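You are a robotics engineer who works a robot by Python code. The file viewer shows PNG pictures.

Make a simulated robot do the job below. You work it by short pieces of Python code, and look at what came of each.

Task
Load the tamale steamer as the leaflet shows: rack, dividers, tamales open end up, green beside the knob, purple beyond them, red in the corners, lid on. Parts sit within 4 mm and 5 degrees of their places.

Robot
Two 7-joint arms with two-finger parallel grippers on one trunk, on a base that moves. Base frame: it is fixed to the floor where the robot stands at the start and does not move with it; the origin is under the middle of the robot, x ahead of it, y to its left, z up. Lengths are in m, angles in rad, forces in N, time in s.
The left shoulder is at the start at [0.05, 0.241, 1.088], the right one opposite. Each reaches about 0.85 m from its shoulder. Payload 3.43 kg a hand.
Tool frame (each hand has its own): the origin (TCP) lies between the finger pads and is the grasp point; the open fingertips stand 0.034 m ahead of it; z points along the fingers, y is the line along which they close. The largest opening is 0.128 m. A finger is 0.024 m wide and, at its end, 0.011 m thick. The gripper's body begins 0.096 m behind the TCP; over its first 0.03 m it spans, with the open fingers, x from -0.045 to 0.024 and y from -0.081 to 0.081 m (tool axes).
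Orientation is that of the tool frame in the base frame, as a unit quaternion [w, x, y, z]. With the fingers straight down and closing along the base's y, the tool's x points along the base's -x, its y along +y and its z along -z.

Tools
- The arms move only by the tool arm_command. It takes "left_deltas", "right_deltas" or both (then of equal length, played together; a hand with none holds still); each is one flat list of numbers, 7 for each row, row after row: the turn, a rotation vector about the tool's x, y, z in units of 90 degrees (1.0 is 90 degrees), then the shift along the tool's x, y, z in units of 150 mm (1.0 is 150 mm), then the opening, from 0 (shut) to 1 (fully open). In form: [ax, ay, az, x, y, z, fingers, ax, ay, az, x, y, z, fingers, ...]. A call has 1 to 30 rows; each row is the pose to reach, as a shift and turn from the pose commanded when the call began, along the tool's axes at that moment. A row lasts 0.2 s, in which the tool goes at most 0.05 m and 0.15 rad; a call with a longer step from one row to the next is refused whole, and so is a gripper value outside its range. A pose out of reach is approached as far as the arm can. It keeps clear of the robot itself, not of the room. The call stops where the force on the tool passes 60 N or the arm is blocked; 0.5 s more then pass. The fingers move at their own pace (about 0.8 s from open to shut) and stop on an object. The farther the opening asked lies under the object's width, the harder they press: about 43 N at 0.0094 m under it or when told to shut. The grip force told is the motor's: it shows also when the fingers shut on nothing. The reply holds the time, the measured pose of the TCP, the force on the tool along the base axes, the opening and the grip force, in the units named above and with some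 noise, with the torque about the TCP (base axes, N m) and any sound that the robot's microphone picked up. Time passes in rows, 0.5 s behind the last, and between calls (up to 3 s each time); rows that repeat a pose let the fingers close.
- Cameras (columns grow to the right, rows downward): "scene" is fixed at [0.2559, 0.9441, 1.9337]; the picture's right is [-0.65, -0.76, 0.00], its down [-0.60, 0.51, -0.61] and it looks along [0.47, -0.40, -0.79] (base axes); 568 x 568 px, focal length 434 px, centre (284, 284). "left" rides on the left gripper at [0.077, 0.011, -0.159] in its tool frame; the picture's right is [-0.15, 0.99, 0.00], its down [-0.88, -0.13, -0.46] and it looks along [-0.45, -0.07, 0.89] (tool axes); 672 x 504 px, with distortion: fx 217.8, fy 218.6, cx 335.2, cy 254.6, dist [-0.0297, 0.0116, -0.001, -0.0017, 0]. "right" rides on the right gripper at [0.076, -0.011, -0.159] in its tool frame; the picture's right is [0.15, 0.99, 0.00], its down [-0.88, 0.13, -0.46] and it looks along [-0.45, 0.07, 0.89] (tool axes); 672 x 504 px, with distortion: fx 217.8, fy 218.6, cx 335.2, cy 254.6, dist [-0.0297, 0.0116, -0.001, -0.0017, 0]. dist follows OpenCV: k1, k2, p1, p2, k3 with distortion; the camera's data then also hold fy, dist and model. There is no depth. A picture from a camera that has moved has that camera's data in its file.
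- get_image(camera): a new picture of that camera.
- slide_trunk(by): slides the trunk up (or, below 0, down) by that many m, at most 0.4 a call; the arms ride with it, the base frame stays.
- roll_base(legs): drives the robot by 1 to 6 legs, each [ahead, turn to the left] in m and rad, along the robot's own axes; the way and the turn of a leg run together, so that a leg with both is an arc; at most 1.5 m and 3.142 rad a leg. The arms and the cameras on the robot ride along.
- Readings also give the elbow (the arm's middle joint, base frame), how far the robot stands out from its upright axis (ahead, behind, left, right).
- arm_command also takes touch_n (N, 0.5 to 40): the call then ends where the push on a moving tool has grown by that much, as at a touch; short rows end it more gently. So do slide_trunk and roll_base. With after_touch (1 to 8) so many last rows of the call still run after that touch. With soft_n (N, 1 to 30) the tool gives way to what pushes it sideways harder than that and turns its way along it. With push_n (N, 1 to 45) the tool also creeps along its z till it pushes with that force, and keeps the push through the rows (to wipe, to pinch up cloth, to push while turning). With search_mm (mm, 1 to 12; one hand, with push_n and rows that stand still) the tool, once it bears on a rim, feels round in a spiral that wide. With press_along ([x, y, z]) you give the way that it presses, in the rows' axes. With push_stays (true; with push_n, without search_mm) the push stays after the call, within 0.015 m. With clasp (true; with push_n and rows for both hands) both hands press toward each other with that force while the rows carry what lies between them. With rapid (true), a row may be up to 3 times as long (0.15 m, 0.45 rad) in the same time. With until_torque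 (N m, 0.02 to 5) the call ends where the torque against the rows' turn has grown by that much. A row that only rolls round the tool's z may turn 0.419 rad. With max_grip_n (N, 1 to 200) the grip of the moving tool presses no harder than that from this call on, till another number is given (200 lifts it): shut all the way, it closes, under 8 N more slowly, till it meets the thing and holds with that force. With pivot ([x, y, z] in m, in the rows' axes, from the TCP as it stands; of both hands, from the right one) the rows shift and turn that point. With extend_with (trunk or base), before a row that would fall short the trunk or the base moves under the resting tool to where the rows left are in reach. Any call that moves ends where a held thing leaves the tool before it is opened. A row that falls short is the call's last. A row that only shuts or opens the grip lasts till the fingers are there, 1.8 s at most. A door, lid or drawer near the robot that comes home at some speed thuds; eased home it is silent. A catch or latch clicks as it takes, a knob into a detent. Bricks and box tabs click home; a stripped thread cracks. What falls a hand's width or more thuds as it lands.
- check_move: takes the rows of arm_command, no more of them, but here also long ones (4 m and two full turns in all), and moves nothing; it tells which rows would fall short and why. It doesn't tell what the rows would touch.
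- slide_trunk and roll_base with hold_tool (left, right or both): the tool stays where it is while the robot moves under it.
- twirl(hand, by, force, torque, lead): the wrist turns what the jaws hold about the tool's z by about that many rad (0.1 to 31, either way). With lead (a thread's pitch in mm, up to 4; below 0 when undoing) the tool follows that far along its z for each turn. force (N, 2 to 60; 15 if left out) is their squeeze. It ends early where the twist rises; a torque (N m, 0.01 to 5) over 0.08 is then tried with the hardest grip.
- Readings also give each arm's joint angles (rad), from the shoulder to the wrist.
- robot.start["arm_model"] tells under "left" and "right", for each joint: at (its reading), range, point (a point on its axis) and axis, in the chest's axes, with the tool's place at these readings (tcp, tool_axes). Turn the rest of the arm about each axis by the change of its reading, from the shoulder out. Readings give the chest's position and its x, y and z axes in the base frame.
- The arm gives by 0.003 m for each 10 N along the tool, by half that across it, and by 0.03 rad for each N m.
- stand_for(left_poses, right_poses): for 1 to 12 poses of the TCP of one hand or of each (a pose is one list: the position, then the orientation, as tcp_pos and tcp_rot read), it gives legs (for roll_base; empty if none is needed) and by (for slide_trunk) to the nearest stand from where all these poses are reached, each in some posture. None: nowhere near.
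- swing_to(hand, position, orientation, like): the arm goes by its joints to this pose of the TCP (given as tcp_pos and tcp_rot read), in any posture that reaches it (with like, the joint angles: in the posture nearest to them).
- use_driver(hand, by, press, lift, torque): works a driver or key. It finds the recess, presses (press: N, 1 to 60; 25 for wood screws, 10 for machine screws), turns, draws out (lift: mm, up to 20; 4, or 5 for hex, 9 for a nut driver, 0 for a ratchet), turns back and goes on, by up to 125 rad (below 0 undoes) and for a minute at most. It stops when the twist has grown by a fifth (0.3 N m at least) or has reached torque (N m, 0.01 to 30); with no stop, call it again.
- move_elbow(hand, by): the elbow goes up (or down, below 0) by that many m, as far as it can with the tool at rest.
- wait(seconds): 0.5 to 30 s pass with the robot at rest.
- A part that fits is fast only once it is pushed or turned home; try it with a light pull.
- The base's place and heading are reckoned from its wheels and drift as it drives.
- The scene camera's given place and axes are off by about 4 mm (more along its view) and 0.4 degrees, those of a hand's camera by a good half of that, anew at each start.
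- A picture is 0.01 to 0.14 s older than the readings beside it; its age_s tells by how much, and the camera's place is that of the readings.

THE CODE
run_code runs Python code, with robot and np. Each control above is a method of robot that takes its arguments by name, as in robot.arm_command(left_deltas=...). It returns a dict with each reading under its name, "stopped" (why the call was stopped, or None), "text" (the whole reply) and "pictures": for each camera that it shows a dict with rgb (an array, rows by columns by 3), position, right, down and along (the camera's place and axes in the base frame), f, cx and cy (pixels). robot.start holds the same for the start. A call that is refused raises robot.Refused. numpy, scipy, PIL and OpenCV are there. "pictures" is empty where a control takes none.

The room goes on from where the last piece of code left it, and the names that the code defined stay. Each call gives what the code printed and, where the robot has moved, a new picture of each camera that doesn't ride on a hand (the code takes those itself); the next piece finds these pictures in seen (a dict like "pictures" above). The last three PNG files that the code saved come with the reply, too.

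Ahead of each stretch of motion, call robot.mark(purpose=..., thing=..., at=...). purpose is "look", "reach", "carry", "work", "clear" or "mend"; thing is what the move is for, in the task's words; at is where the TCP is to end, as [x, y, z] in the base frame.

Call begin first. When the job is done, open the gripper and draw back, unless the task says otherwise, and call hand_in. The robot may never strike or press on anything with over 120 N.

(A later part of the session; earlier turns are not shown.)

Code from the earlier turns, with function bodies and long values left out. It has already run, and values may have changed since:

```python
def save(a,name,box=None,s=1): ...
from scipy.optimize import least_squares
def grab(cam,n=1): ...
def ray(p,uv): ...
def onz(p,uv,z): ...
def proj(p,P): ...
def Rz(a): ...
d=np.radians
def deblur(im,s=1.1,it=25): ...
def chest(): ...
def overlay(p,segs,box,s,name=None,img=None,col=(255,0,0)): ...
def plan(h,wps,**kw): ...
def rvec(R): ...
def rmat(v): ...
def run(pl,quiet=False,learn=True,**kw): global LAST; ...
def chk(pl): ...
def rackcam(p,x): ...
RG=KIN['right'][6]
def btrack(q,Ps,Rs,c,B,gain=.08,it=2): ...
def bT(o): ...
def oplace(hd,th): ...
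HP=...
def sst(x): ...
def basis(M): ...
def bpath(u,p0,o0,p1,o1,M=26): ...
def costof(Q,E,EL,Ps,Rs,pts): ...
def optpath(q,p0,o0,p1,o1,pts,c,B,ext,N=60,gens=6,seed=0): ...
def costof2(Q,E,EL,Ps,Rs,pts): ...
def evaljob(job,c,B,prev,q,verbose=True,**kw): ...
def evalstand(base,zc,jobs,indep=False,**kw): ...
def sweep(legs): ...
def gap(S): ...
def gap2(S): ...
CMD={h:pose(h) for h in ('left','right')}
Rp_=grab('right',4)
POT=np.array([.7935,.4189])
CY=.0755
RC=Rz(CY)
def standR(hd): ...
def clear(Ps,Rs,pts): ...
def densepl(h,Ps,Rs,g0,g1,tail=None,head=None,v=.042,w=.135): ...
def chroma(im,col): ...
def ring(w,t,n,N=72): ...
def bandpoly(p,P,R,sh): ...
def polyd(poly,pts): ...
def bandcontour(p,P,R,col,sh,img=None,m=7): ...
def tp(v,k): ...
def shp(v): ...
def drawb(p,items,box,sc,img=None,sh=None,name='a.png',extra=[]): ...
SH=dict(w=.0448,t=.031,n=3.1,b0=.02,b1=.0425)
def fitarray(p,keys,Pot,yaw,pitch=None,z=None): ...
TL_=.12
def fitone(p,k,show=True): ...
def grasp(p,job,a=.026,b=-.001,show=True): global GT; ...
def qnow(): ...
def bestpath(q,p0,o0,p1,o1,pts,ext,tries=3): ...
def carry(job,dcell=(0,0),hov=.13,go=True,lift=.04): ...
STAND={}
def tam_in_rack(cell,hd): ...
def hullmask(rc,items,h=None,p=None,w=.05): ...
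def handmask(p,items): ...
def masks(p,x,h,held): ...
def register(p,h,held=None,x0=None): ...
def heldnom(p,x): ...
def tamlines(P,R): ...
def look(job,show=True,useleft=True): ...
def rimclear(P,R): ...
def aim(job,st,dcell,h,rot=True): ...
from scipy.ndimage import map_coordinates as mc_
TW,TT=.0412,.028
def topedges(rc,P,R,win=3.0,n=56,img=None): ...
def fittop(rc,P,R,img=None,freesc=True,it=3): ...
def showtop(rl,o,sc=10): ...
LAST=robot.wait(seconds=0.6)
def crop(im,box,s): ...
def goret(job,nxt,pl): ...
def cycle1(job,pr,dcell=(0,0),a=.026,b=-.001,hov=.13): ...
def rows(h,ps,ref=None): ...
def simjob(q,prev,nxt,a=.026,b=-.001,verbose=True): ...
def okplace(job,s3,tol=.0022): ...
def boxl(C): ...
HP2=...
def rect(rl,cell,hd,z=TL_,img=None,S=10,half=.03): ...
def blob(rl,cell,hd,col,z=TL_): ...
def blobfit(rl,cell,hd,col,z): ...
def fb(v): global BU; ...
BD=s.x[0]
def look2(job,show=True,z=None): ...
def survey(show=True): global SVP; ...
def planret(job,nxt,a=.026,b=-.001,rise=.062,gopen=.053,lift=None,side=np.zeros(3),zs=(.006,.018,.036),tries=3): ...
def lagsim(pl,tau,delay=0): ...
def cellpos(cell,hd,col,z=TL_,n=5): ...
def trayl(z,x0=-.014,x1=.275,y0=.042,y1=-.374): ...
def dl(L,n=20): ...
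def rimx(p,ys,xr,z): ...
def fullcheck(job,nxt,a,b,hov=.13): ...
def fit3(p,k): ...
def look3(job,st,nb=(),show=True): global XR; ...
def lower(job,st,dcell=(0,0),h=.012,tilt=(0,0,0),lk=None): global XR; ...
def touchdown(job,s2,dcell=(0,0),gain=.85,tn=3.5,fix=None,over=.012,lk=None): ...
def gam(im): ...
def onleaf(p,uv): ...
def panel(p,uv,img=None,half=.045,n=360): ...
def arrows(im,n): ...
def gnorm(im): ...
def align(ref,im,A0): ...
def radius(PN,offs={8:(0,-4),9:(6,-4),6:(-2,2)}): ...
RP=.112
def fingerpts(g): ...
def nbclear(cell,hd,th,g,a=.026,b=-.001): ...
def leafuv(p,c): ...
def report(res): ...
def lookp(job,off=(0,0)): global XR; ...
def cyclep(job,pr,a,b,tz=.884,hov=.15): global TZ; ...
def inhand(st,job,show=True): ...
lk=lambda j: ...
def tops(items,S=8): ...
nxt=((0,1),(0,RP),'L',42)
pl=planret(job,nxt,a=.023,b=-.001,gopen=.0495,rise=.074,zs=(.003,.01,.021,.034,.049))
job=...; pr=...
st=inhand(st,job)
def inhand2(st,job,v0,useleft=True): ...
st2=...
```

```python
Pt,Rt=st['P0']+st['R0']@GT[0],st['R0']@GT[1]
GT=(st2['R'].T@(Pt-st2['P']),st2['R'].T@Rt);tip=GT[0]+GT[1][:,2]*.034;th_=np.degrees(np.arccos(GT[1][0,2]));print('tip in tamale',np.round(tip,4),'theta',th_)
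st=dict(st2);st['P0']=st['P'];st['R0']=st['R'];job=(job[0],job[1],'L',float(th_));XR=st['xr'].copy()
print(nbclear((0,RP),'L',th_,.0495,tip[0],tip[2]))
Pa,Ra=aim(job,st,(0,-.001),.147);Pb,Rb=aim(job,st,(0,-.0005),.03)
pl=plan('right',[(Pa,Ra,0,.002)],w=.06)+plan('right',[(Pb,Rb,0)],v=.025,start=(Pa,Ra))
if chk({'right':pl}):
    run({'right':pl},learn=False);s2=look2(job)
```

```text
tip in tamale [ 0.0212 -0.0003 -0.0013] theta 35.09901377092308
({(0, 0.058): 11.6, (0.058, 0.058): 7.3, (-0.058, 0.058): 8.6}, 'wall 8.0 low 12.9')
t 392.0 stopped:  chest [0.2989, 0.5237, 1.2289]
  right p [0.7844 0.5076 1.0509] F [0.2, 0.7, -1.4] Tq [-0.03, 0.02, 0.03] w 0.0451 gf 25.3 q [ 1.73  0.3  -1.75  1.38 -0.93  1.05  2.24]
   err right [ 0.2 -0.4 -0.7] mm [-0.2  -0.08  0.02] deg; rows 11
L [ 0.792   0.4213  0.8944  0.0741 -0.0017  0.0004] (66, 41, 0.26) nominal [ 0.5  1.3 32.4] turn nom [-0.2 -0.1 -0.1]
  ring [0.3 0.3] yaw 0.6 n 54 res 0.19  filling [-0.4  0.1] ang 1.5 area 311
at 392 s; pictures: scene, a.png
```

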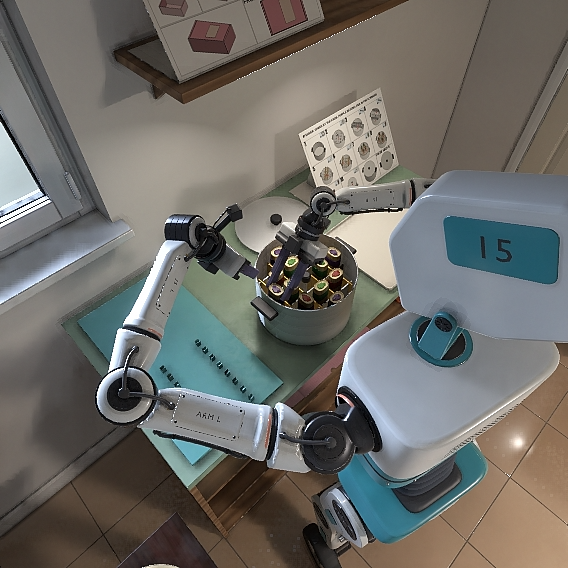

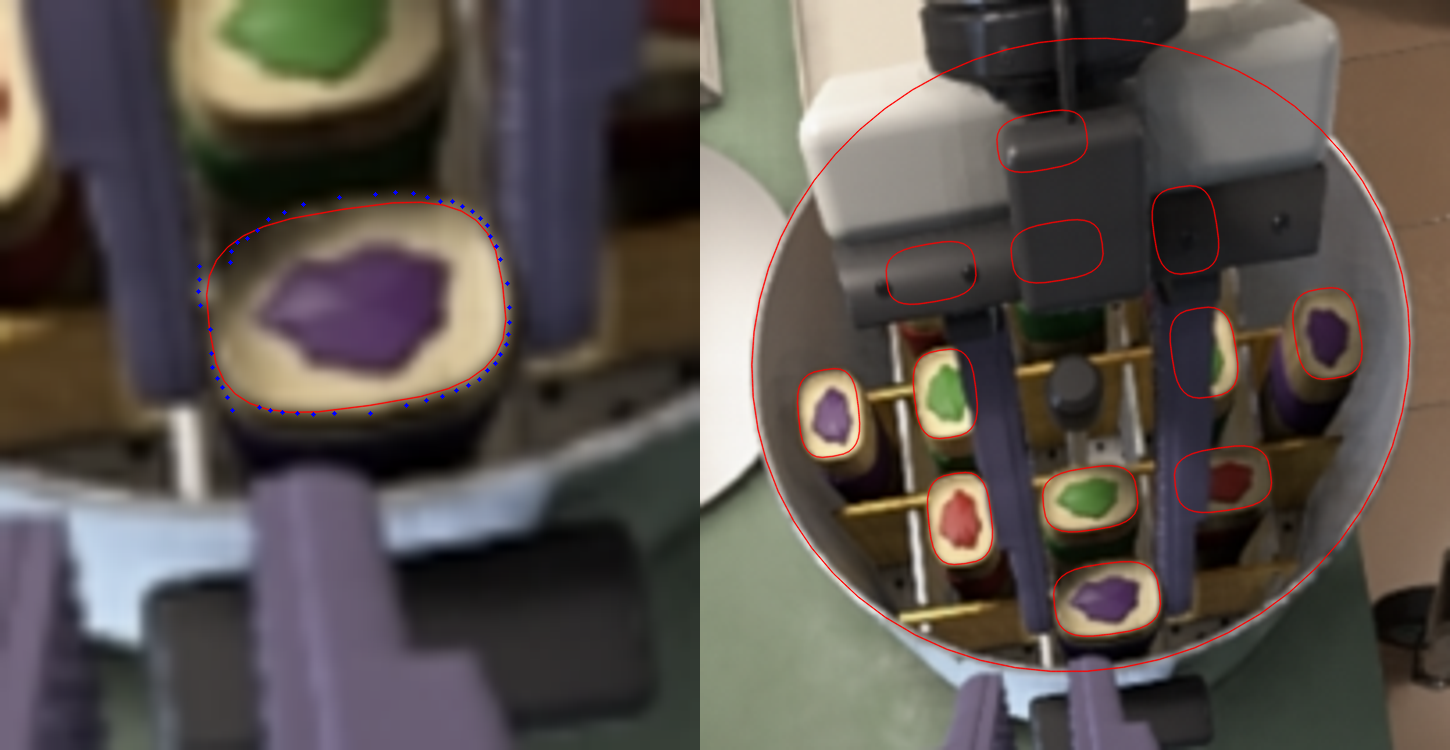

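```python
rr=rackcam(s2['pr'],XR);o=inhand(dict(rr=rr,P0=s2['P0'],R0=s2['R0'],rl=s2['rl']),job)
if np.linalg.norm(o['P']-s2['P0'])<.0013:
    s3=touchdown(job,s2,(0,0),fix=(0,.0003,0),lk=lambda j:look2(j,z=TL_,show=False))
    save(np.hstack(tops([(s3['rl'],(0,RP),'L'),(SVP,(0,.058),'L')])),'b.png')
```

```text
in hand (along, across, up) mm [ 0.6 -0.1 -0.9] roll,pitch [-1.6 -0.2] -> top [ 0.4  2.1 31.8] turn [-0.3 -0.1  1.5]
t 394.3 stopped: stopped in row 9 (right hand): the force on the tool changed by as much as was asked; the  chest [0.2988, 0.5238, 1.2288]
  right p [0.7837 0.5074 1.0216] F [0.2, -0.6, -0.1] Tq [0.03, 0.01, -0.01] w 0.0451 gf 25.0 q [ 1.68  0.3  -1.77  1.39 -0.96  1.    2.22]
   err right [-0.5 -0.4  0. ] mm [-0.05 -0.03 -0.14] deg; rows 13
L [ 0.792   0.4214  0.8945  0.0743 -0.0016  0.0002] (47, 38, 0.23) nominal [ 0.6 -0.4  2.3] turn nom [-0.1 -0.  -0.1]
  ring [-0.3 -1.7] yaw -4.9 n 51 res 0.26  filling [-1.  -1.8] ang 1.0 area 307
at 394 s; pictures: scene, a.png, b.png
```

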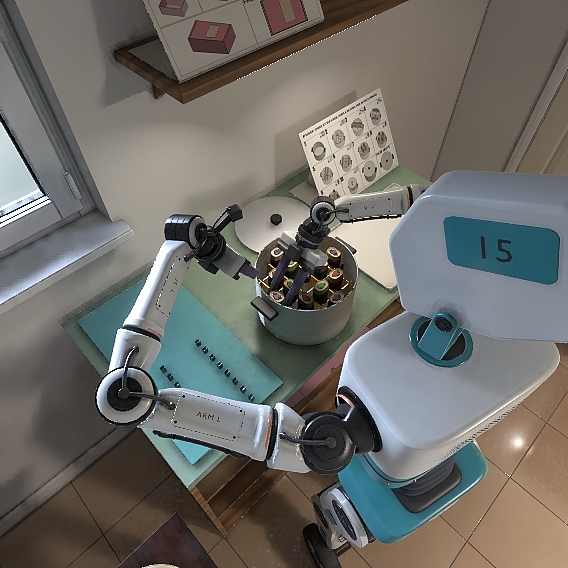

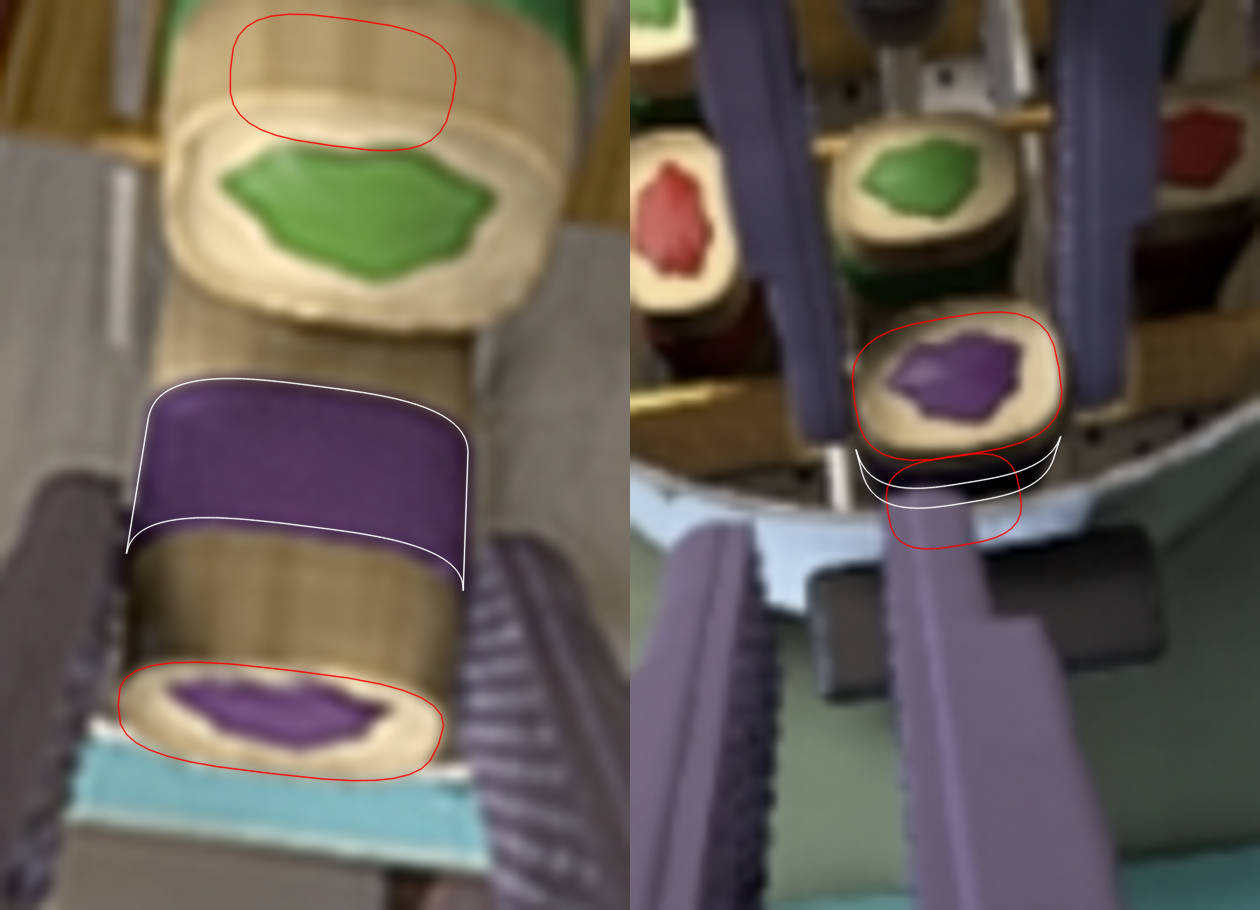

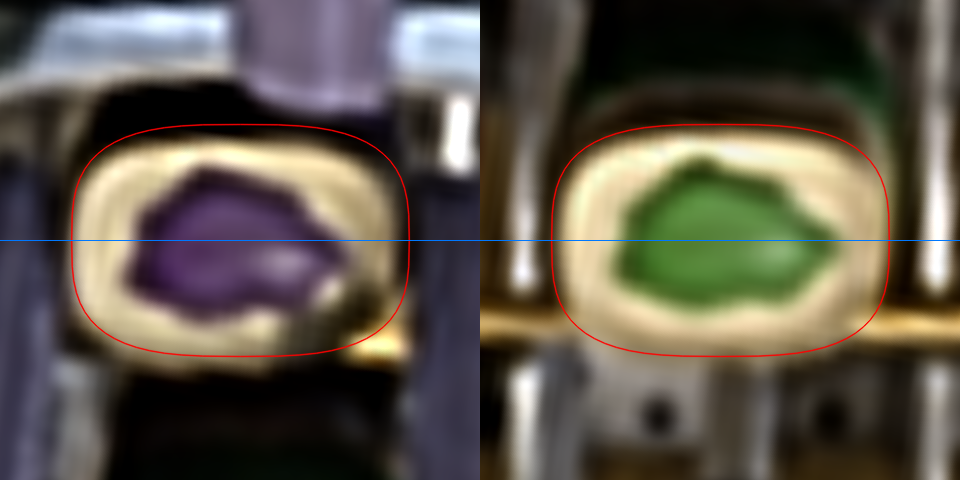

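```python
P,R=CMD['right'];robot.mark(purpose='clear',thing='purple tamale',at=[float(x) for x in P+[0,0,.07]])
run({'right':[(P,R,.051)]},learn=False);STAND[(0,RP)]='L'
p=grab('left',8);xl,il=register(p,'left',None);rl=rackcam(p,xl)
for c_,col in (((0,RP),'purple'),((0,.058),'green'),((-RP,0),'purple'),((RP,0),'purple'),((.058,.058),'red')):
    b_=blobfit(rl,c_,STAND[c_],col,TL_-BD);print(c_,np.round(b_[0]*1000,1),np.round(b_[1:],1))
save(np.hstack(tops([(rl,(0,RP),'L'),(rl,(0,.058),'L')])),'b.png')
```

```text
t 395.1 stopped:  chest [0.2988, 0.5236, 1.2289]
  right p [0.7837 0.5079 1.0216] F [-0.7, 0.0, 1.0] Tq [0.02, -0.03, 0.04] w 0.0514 gf 0.0 q [ 1.68  0.3  -1.77  1.39 -0.96  1.    2.22]
   err right [-0.5  0.1  0. ] mm [-0.05 -0.03 -0.14] deg; rows 1
(0, 0.112) [-0.8 -2. ] [  0.3 306.8]
(0, 0.058) [-0.4 -1. ] [ -0.7 290.5]
(-0.112, 0) [-0.4  0.2] [ -1.3 287.9]
(0.112, 0) [-1.6  1.5] [  0.8 311.9]
(0.058, 0.058) [-0.4  0.7] [  0.3 341.8]
at 395 s; pictures: scene, b.png
```

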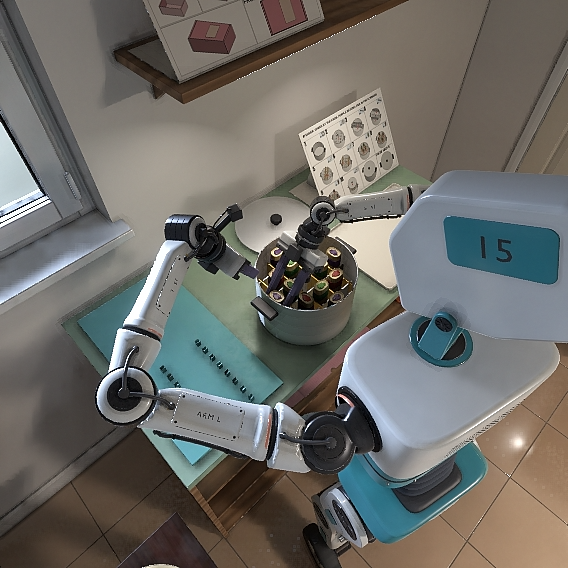

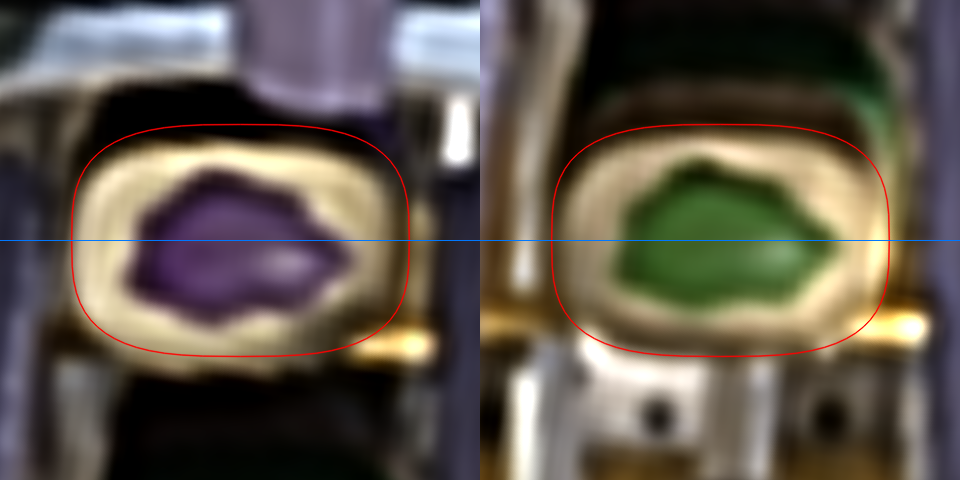

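```python
P,R=CMD['right'];P=P+[0,0,-.004];dxy=RC@np.array([.0003,.002,0])
robot.mark(purpose='mend',thing='purple tamale',at=[float(x) for x in P+dxy])
run({'right':[(P+[0,0,.001],R,.051),(P,R,.051),(P,R,0.)]},learn=False,max_grip_n=20)
def chkcell():
    p=grab('left',6);xl,il=register(p,'left',None);rl=rackcam(p,xl);o=[]
    for c_,col in (((0,RP),'purple'),((0,.058),'green')):
        b_=blobfit(rl,c_,STAND[c_],col,TL_-BD);print(c_,np.round(b_[0]*1000,1),np.round(b_[1:],1));o.append(b_[0])
    return o[0]
e=chkcell()
if np.linalg.norm(e-[-.0008,-.002])<.0012:
    run({'right':[(P+[0,0,.002],R,0.),(P+dxy*.6+[0,0,.003],R,0.),(P+dxy+[0,0,.0025],R,0.),(P+dxy+[0,0,.001],R,0.),(P+dxy+[0,0,-.0005],R,0.)]},learn=False)
    e=chkcell()
```

```text
t 396.7 stopped:  chest [0.2988, 0.5237, 1.2289]
  right p [0.7842 0.5085 1.0184] F [0.0, 0.0, 0.3] Tq [0.03, -0.01, 0.01] w 0.0455 gf 17.5 q [ 1.67  0.3  -1.78  1.39 -0.96  1.    2.22]
   err right [0.  0.7 0.8] mm [-0.05 -0.03 -0.14] deg; rows 3
(0, 0.112) [-1.6 -1.7] [  0.3 301. ]
(0, 0.058) [-0.4 -1. ] [ -1.1 286.8]
t 398.0 stopped:  chest [0.2988, 0.5237, 1.2289]
  right p [0.7855 0.5104 1.0189] F [0.0, -0.8, 2.5] Tq [0.05, 0.05, 0.04] w 0.0455 gf 17.3 q [ 1.67  0.3  -1.78  1.38 -0.96  1.    2.22]
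   err right [1.2 0.6 1.8] mm [-0.05 -0.03 -0.14] deg; rows 5
(0, 0.112) [0.1 0.3] [  0.5 300.1]
(0, 0.058) [-0.4 -1. ] [ -0.4 292.5]
at 398 s; pictures: scene
```

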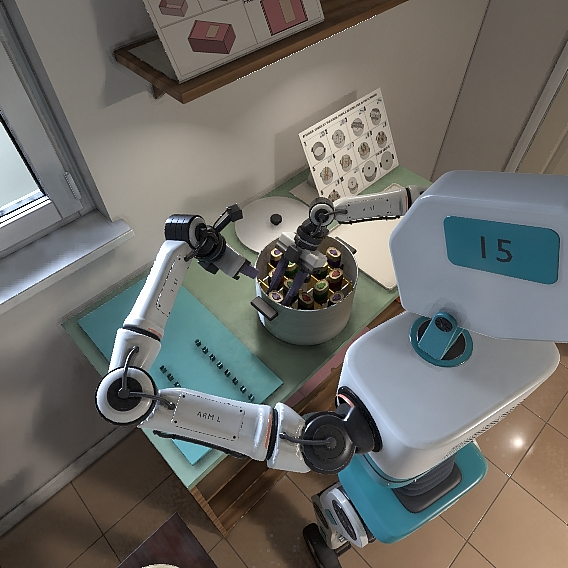

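```python
P,R=CMD['right'];robot.mark(purpose='clear',thing='purple tamale',at=[float(x) for x in P+[0,0,.07]])
run({'right':[(P,R,.051)]},learn=False);e=chkcell()
pL=grab('left',12);pS=grab('scene',12)
save(np.hstack([crop(deblur(pL['rgb'],it=6),(150,60,280,200),6),crop(deblur(pS['rgb'],it=2),(228,185,333,298),8)[:840]]),'a.png')
save(deblur(Rp_['rgb'],it=10),'b.png',(90,120,250,270),6)
print(robot.start['arm_model']['right'] if False else '',LAST['text'])
```

```text
t 399.4 stopped:  chest [0.2988, 0.5237, 1.2289]
  right p [0.7845 0.51   1.0189] F [-0.8, 0.7, -0.7] Tq [-0.01, -0.03, 0.0] w 0.0507 gf 0.0 q [ 1.67  0.3  -1.78  1.38 -0.96  1.    2.22]
   err right [0.2 0.2 1.8] mm [-0.05  0.08  0.07] deg; rows 1
(0, 0.112) [0.3 0.2] [  1.1 295.3]
(0, 0.058) [-0.4 -1. ] [ -0.6 290. ]
 time_s: 399.4
left_tcp_pos: [0.8023, 0.6033, 1.17]
left_tcp_rot: [0.181, 0.708, -0.654, 0.196]
left_force: [0.3, -0.3, -0.8]
left_mean force: [-0.1, 0.09, -0.03]
left_torque: [-0.02, -0.01, 0.03]
left_grip_width: 0.0163
left_grasp_force: 0.0
left_joint angles: [1.955, 0.929, -1.625, 1.71, -1.037, 1.316, -0.524]
left_elbow: [0.6143, 0.951, 1.304]
right_tcp_pos: [0.7845, 0.51, 1.0189]
right_tcp_rot: [-0.205, 0.697, -0.651, -0.221]
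right_force: [-0.8, 0.7, -0.7]
right_mean force: [0.28, -0.08, 0.49]
right_torque: [-0.01, -0.03, 0.0]
right_grip_width: 0.0507
right_grasp_force: 0.0
right_joint angles: [1.67, 0.295, -1.775, 1.375, -0.958, 1.0, 2.218]
right_elbow: [0.59, 0.1561, 1.2542]
right joints allow a turn about the tool's z of: [1.396, -5.236]
trunk travel left (down, up): [-0.4, 0.001]
robot x, y, heading: [0.2945, 0.5237, -0.171]
stands out: [0.568, 0.28, 0.541, 0.379]
chest position: [0.2988, 0.5237, 1.2289]
chest axes: [[0.9857, -0.1686, 0.0], [0.1686, 0.9857, 0.0], [0.0, 0.0, 1.0]]
at 399 s; pictures: scene, a.png, b.png
```

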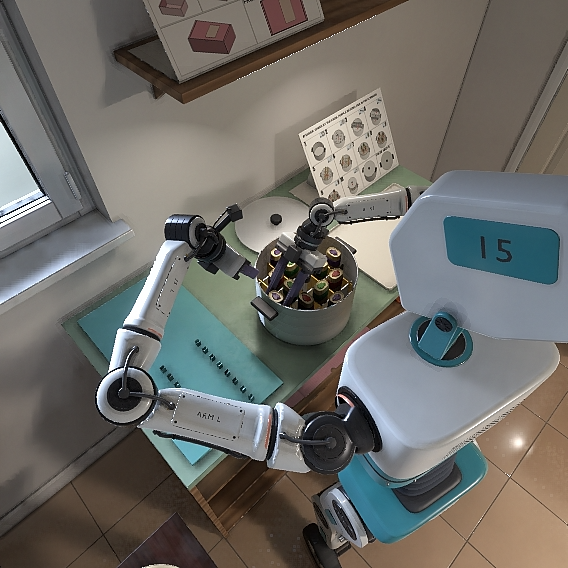

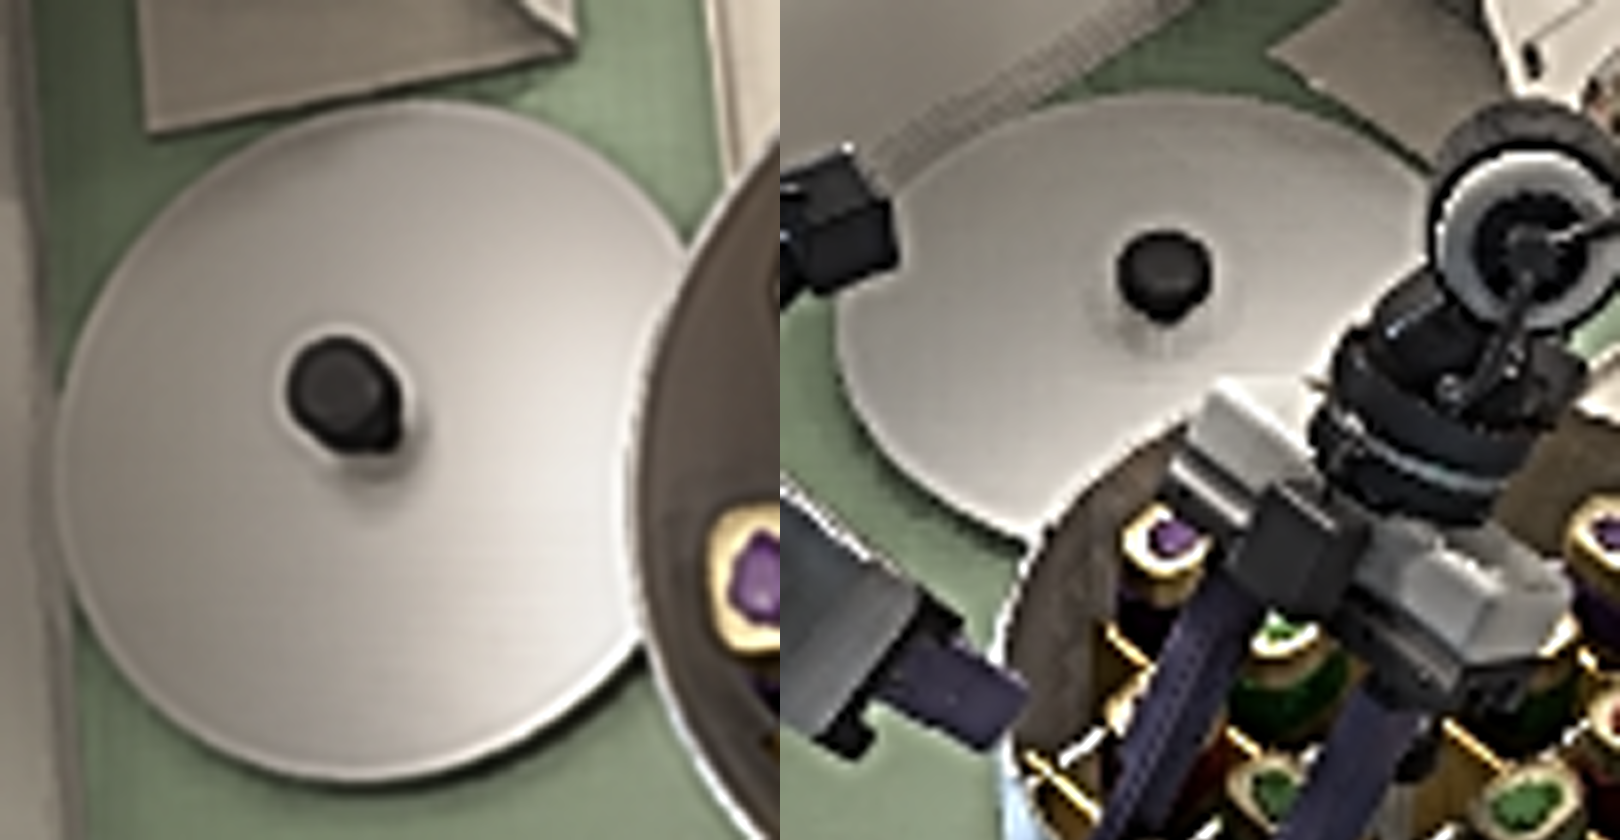

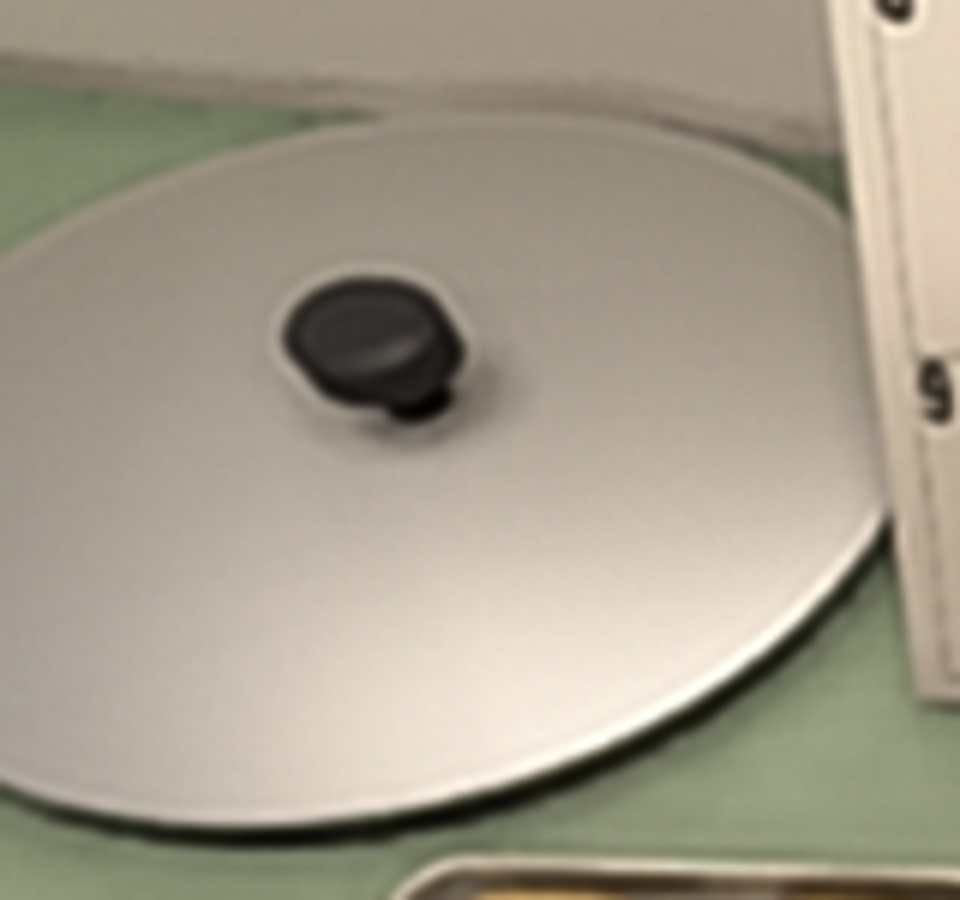

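```python
def discedge(p,c,r,z,w=.012,n=90,img=None,rng=None):
    im=(p['rgb'] if img is None else img).astype(float);g=np.log(im[...,0].clip(3))-np.log(im[...,1].clip(3))*.0;o=[]
    for a in np.linspace(0,2*np.pi,n,endpoint=False):
        rs=np.arange(r-w,r+w,.0004);Q=np.c_[c[0]+rs*np.cos(a),c[1]+rs*np.sin(a),np.full(len(rs),z)];uv=proj(p,Q)
        if not np.isfinite(uv).all() or uv.min()<2 or uv[:,0].max()>im.shape[1]-3 or uv[:,1].max()>im.shape[0]-3: continue
        v=mc_(im[...,0]+im[...,2],[uv[:,1],uv[:,0]],order=1);ch=[mc_(im[...,i],[uv[-3:,1],uv[-3:,0]],order=1).mean() for i in range(3)]
        if ch[1]<ch[0]*1.03: continue
        gr=v[:-6]-v[6:];i=gr.argmax()
        if gr[i]>25 and 0<i<len(gr)-1: o.append(uv[i+3])
    return np.array(o)
c=np.array([1.096,.268]);r,z=.143,.875
for w in (.014,.008):
    EL_=[(p,discedge(p,c,r,z,w)) for p in (pL,Rp_)]
    s=least_squares(lambda v:np.concatenate([np.linalg.norm(onz(p,e,v[2]).reshape(-1,3)[:,:2]-v[:2],axis=1)-v[3] for p,e in EL_])/.001,[*c,z,r],loss='soft_l1',x_scale=1e-3);c,z,r=s.x[:2],s.x[2],s.x[3]
    print(np.round(s.x,4),[len(e) for p,e in EL_],np.median(abs(s.fun)))
def tri2(obs):
    A=np.zeros((3,3));b=np.zeros(3)
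    for p,uv in obs: dd=np.ravel(ray(p,[uv]));dd=dd/np.linalg.norm(dd);M=np.eye(3)-np.outer(dd,dd);A+=M;b+=M@p['position']
    return np.linalg.solve(A,b)
print('knob top',tri2([(pL,(150+335/6-.5,60+383/6-.5)),(Rp_,(90+362/6-.5,120+325/6-.5))]))
print('neck foot',tri2([(pL,(150+378/6-.5,60+428/6-.5)),(Rp_,(90+418/6-.5,120+400/6-.5))]))
def kn(c,zs): return [np.c_[c[0]+r_*np.cos(np.linspace(0,6.3,40)),c[1]+r_*np.sin(np.linspace(0,6.3,40)),np.full(40,z_)] for r_,z_ in zs]
ex=kn(c,[(r,z),(.015,.91),(.017,.902),(.007,.884)])
save(np.hstack([overlay(pL,ex,(150,60,280,200),6),overlay(Rp_,ex,(90,125,250,265),6)]),'a.png')
```

```text
[1.1077 0.2747 0.8678 0.1423] [31, 30] 0.8304188248919597
[1.1072 0.274  0.8683 0.1426] [47, 30] 0.7936143694582398
knob top [1.10766 0.27303 0.90045]
neck foot [1.10822 0.2731  0.87274]
at 399 s; pictures: a.png
```

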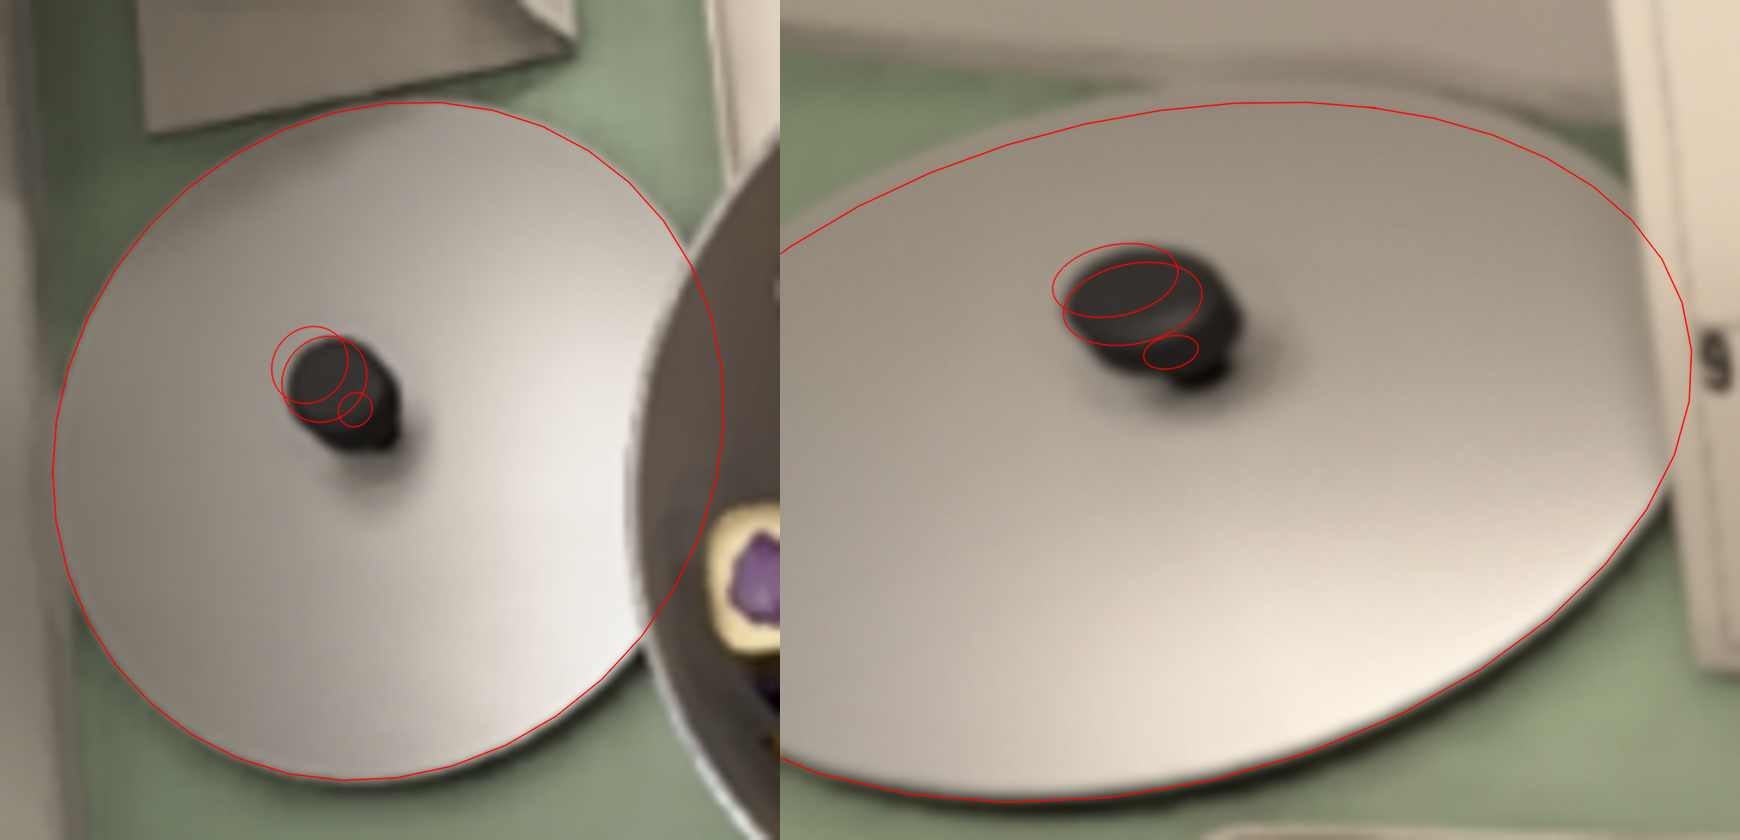

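```python
KN=np.array([1.104,.272,.896])
def newstand(ah,tu):
    x,y,h=LAST['robot x, y, heading'];L_=ah if abs(tu)<1e-6 else 2*ah/tu*np.sin(tu/2)
    return np.array([x+L_*np.cos(h+tu/2),y+L_*np.sin(h+tu/2),h+tu])
c0,B0=chest();b0=np.array(LAST['robot x, y, heading'])
def chest_at(b):
    Rr=Rz(b[2]-b0[2]);return np.r_[b[:2],0]+Rr@(c0-np.r_[b0[:2],0]),Rr@B0
for ah,tu in ((.06,.24),(.075,.24),(.08,.24),(.06,.35),(.05,.42)):
    b=newstand(ah,tu);c,B=chest_at(b);kn_=[b[:2]+Rz(b[2])[:2,:2]@np.array([.2,s*.2]) for s in (1,-1)];gapk=[.584+(.954-k[1])*.068-k[0] for k in kn_]
    o=[]
    for ph in (18,24,30):
        R=bT(np.array([-np.pi-CY,d(ph),0.]));Pg=KN-R[:,2]*.022;Pt=np.r_[POT,1.068]-R[:,2]*.022
        Ps=np.concatenate([np.linspace(Pg+[-.1,0,.12],Pg+[0,0,.06],8),np.linspace(Pg+[0,0,.06],Pg,4),np.linspace(Pg,Pg+[-.02,0,.2],6),np.linspace(Pg+[-.02,0,.2],Pt+[0,0,.03],10),Pt[None]])
        q=np.array([1.6,.6,-1.8,1.2,-1.6,.6,.2]);q=btrack(q,np.repeat(Ps[:1],12,0)[None],np.tile(R,(1,12,1,1)),c,B)[0][0,-1]
        Q,E,EL=btrack(q,Ps[None],np.tile(R,(1,len(Ps),1,1)),c,B);m=np.minimum(Q-RG[:,0],RG[:,1]-Q)[0]
        o.append('ph%d: err %.3f q4min %.2f margin %.2f'%(ph,E.max(),Q[0,:,3].min(),m.min()))
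    print((ah,tu),np.round(b,3),'knee gaps',np.round(gapk,3),o)
print(np.round(Q[0,[11,17,-1]],2))
```

```text
(0.06, 0.24) [0.354 0.521 0.069] knee gaps [0.059 0.059] ['ph18: err 0.006 q4min 0.40 margin 0.37', 'ph24: err 0.005 q4min 0.75 margin 0.27', 'ph30: err 0.003 q4min 0.95 margin 0.18']
(0.075, 0.24) [0.369 0.52  0.069] knee gaps [0.044 0.044] ['ph18: err 0.007 q4min 0.65 margin 0.32', 'ph24: err 0.004 q4min 0.89 margin 0.22', 'ph30: err 0.004 q4min 1.06 margin 0.14']
(0.08, 0.24) [0.374 0.52  0.069] knee gaps [0.039 0.039] ['ph18: err 0.006 q4min 0.71 margin 0.30', 'ph24: err 0.004 q4min 0.93 margin 0.21', 'ph30: err 0.004 q4min 1.10 margin 0.12']
(0.06, 0.35) [0.354 0.524 0.179] knee gaps [0.082 0.038] ['ph18: err 0.005 q4min 0.76 margin 0.26', 'ph24: err 0.004 q4min 0.97 margin 0.17', 'ph30: err 0.004 q4min 1.13 margin 0.08']
(0.05, 0.42) [0.344 0.526 0.249] knee gaps [0.108 0.036] ['ph18: err 0.005 q4min 0.81 margin 0.23', 'ph24: err 0.004 q4min 1.01 margin 0.14', 'ph30: err 0.004 q4min 1.16 margin 0.05']
[[ 1.44  0.89 -1.72  1.16 -1.84  0.85  0.66]
 [ 1.77  0.97 -1.58  1.3  -1.76  1.29  0.6 ]
 [ 1.82  0.99 -1.55  2.46 -1.83  1.64  1.7 ]]
at 399 s; pictures: none, as the robot has not moved
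```

```python
AH,TU,PH=.065,.24,d(21)
RL=bT(np.array([-np.pi,PH,0.]));Pg=KN-RL[:,2]*.022;Ppre=Pg+[-.015,0,.09]
b1=newstand(AH,TU);P1=np.r_[b0[:2],0]+Rz(-TU)@(Ppre-np.r_[b1[:2],0]);o1=np.array([-np.pi-TU,PH*np.cos(TU),-PH*np.sin(TU)])
print(np.round(P1,3),np.round(np.degrees(rvec(bT(o1)@(Rz(-TU)@RL).T)),2))
P,R=CMD['right'];c,B=chest();rise=.07;g=.051
q=btrack(qnow(),np.linspace(P,P+[0,0,rise],3)[None],np.tile(R,(1,3,1,1)),c,B)[0][0,-1]
head=[(P+[0,0,z],R,g) for z in (.003,.01,.021,.034,.048)]
r=bestpath(q,P+[0,0,rise],oplace('L',job[3]),P1,o1,HP,np.array([0,0,-.001]))[0]
Ps,Rs=r[6],r[7].copy();Rs[0]=R;cm=CMD['right'];CMD['right']=head[-1][:2];pl=densepl('right',Ps,Rs,g,g);CMD['right']=cm
pl=head+[(x[0],x[1],g if i<len(pl)*.35 else .062) for i,x in enumerate(pl)]
cl=clear(np.array([x[0] for x in pl[6:]]),np.array([x[1] for x in pl[6:]]),HP2).min();print('cost %.2f margin %.2f clear %.3f rows %d'%(r[0],r[3],cl,len(pl)),np.round(r[2][-1],2))
# hand's sweep during the drive, against the leaflet
sw=[(np.r_[newstand(AH*t,TU*t)[:2],0]+Rz(TU*t)@(P1-np.r_[b0[:2],0]),Rz(TU*t)@bT(o1)) for t in np.linspace(1e-3,1,8)]
print('sweep clear',np.round([clear(x[0][None],x[1][None],HP2)[0] for x in sw],3))
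if cl>.008 and chk({'right':pl}):
    robot.mark(purpose='reach',thing='lid',at=[float(x) for x in Pg])
    run({'right':pl});sv=survey()
    save(np.vstack([np.hstack(tops([(SVP,c_,h_) for c_,h_ in list(STAND.items())[i:i+4]],S=6)) for i in (0,4,8)]),'b.png')
    pA=grab('right',8);save(pA['rgb'],'r.png',(0,0,672,504),1.5)
```

```text
[0.937 0.11  1.007] [ 0. -0. -0.]
cost 0.69 margin 0.61 clear 0.018 rows 20 [ 1.63  0.54 -1.72  0.9  -1.59  1.16  0.38]
sweep clear [0.076 0.076 0.077 0.083 0.081 0.081 0.084 0.089]
t 403.9 stopped:  chest [0.2988, 0.5237, 1.2289]
  right p [0.9382 0.1108 1.0069] F [-0.4, -0.4, 0.2] Tq [-0.04, -0.03, 0.02] w 0.0619 gf 0.1 q [ 1.67  0.53 -1.81  0.89 -1.52  1.13  0.37]
   err right [1.7 0.5 0.4] mm [ 0.12  0.06 -0.  ] deg; rows 20
L [ 0.7917  0.4212  0.8935  0.0724 -0.0005  0.001 ] (147, 75, 0.19)
green (0, -0.058) ring [ 0.5 -0.2] yaw 2.2  filling [0.2 0.3] ang -0.0 area 297
green (-0.058, 0) ring [0.5 0.4] yaw -0.5  filling [0.4 0.5] ang 1.2 area 291
green (0.058, 0) ring [-0.8 -0.5] yaw -1.5  filling [-0.7 -0.1] ang -0.6 area 335
green (0, 0.058) ring [ 0.9 -0.5] yaw -4.9  filling [-0.1 -0.9] ang 0.4 area 303
red (0.058, 0.058) ring [-0.3  0.7] yaw 0.1  filling [-0.2  0.9] ang 0.2 area 334
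red (-0.058, 0.058) ring [-0.1  0.7] yaw -2.1  filling [-0.8  1.1] ang -0.1 area 289
red (-0.058, -0.058) ring [ 0.5 -0.2] yaw 0.6  filling [ 0.4 -0.3] ang -2.6 area 281
red (0.058, -0.058) ring [-0.7  1.2] yaw 1.1  filling [-1.   1.3] ang -1.6 area 324
purple (-0.112, 0) ring [-1.6  1.6] yaw -6.4  filling [-0.5  0. ] ang -1.1 area 282
purple (0, -0.112) ring [-0.4  1. ] yaw 0.7  filling [-1.1  0.6] ang -1.0 area 270
purple (0.112, 0) ring [-1.1  1.8] yaw -0.4  filling [-1.1  1.6] ang 0.8 area 311
purple (0, 0.112) ring [1.  0.1] yaw -8.1  filling [0.3 0.4] ang 0.6 area 295
at 404 s; pictures: scene, l.png, b.png, r.png
```

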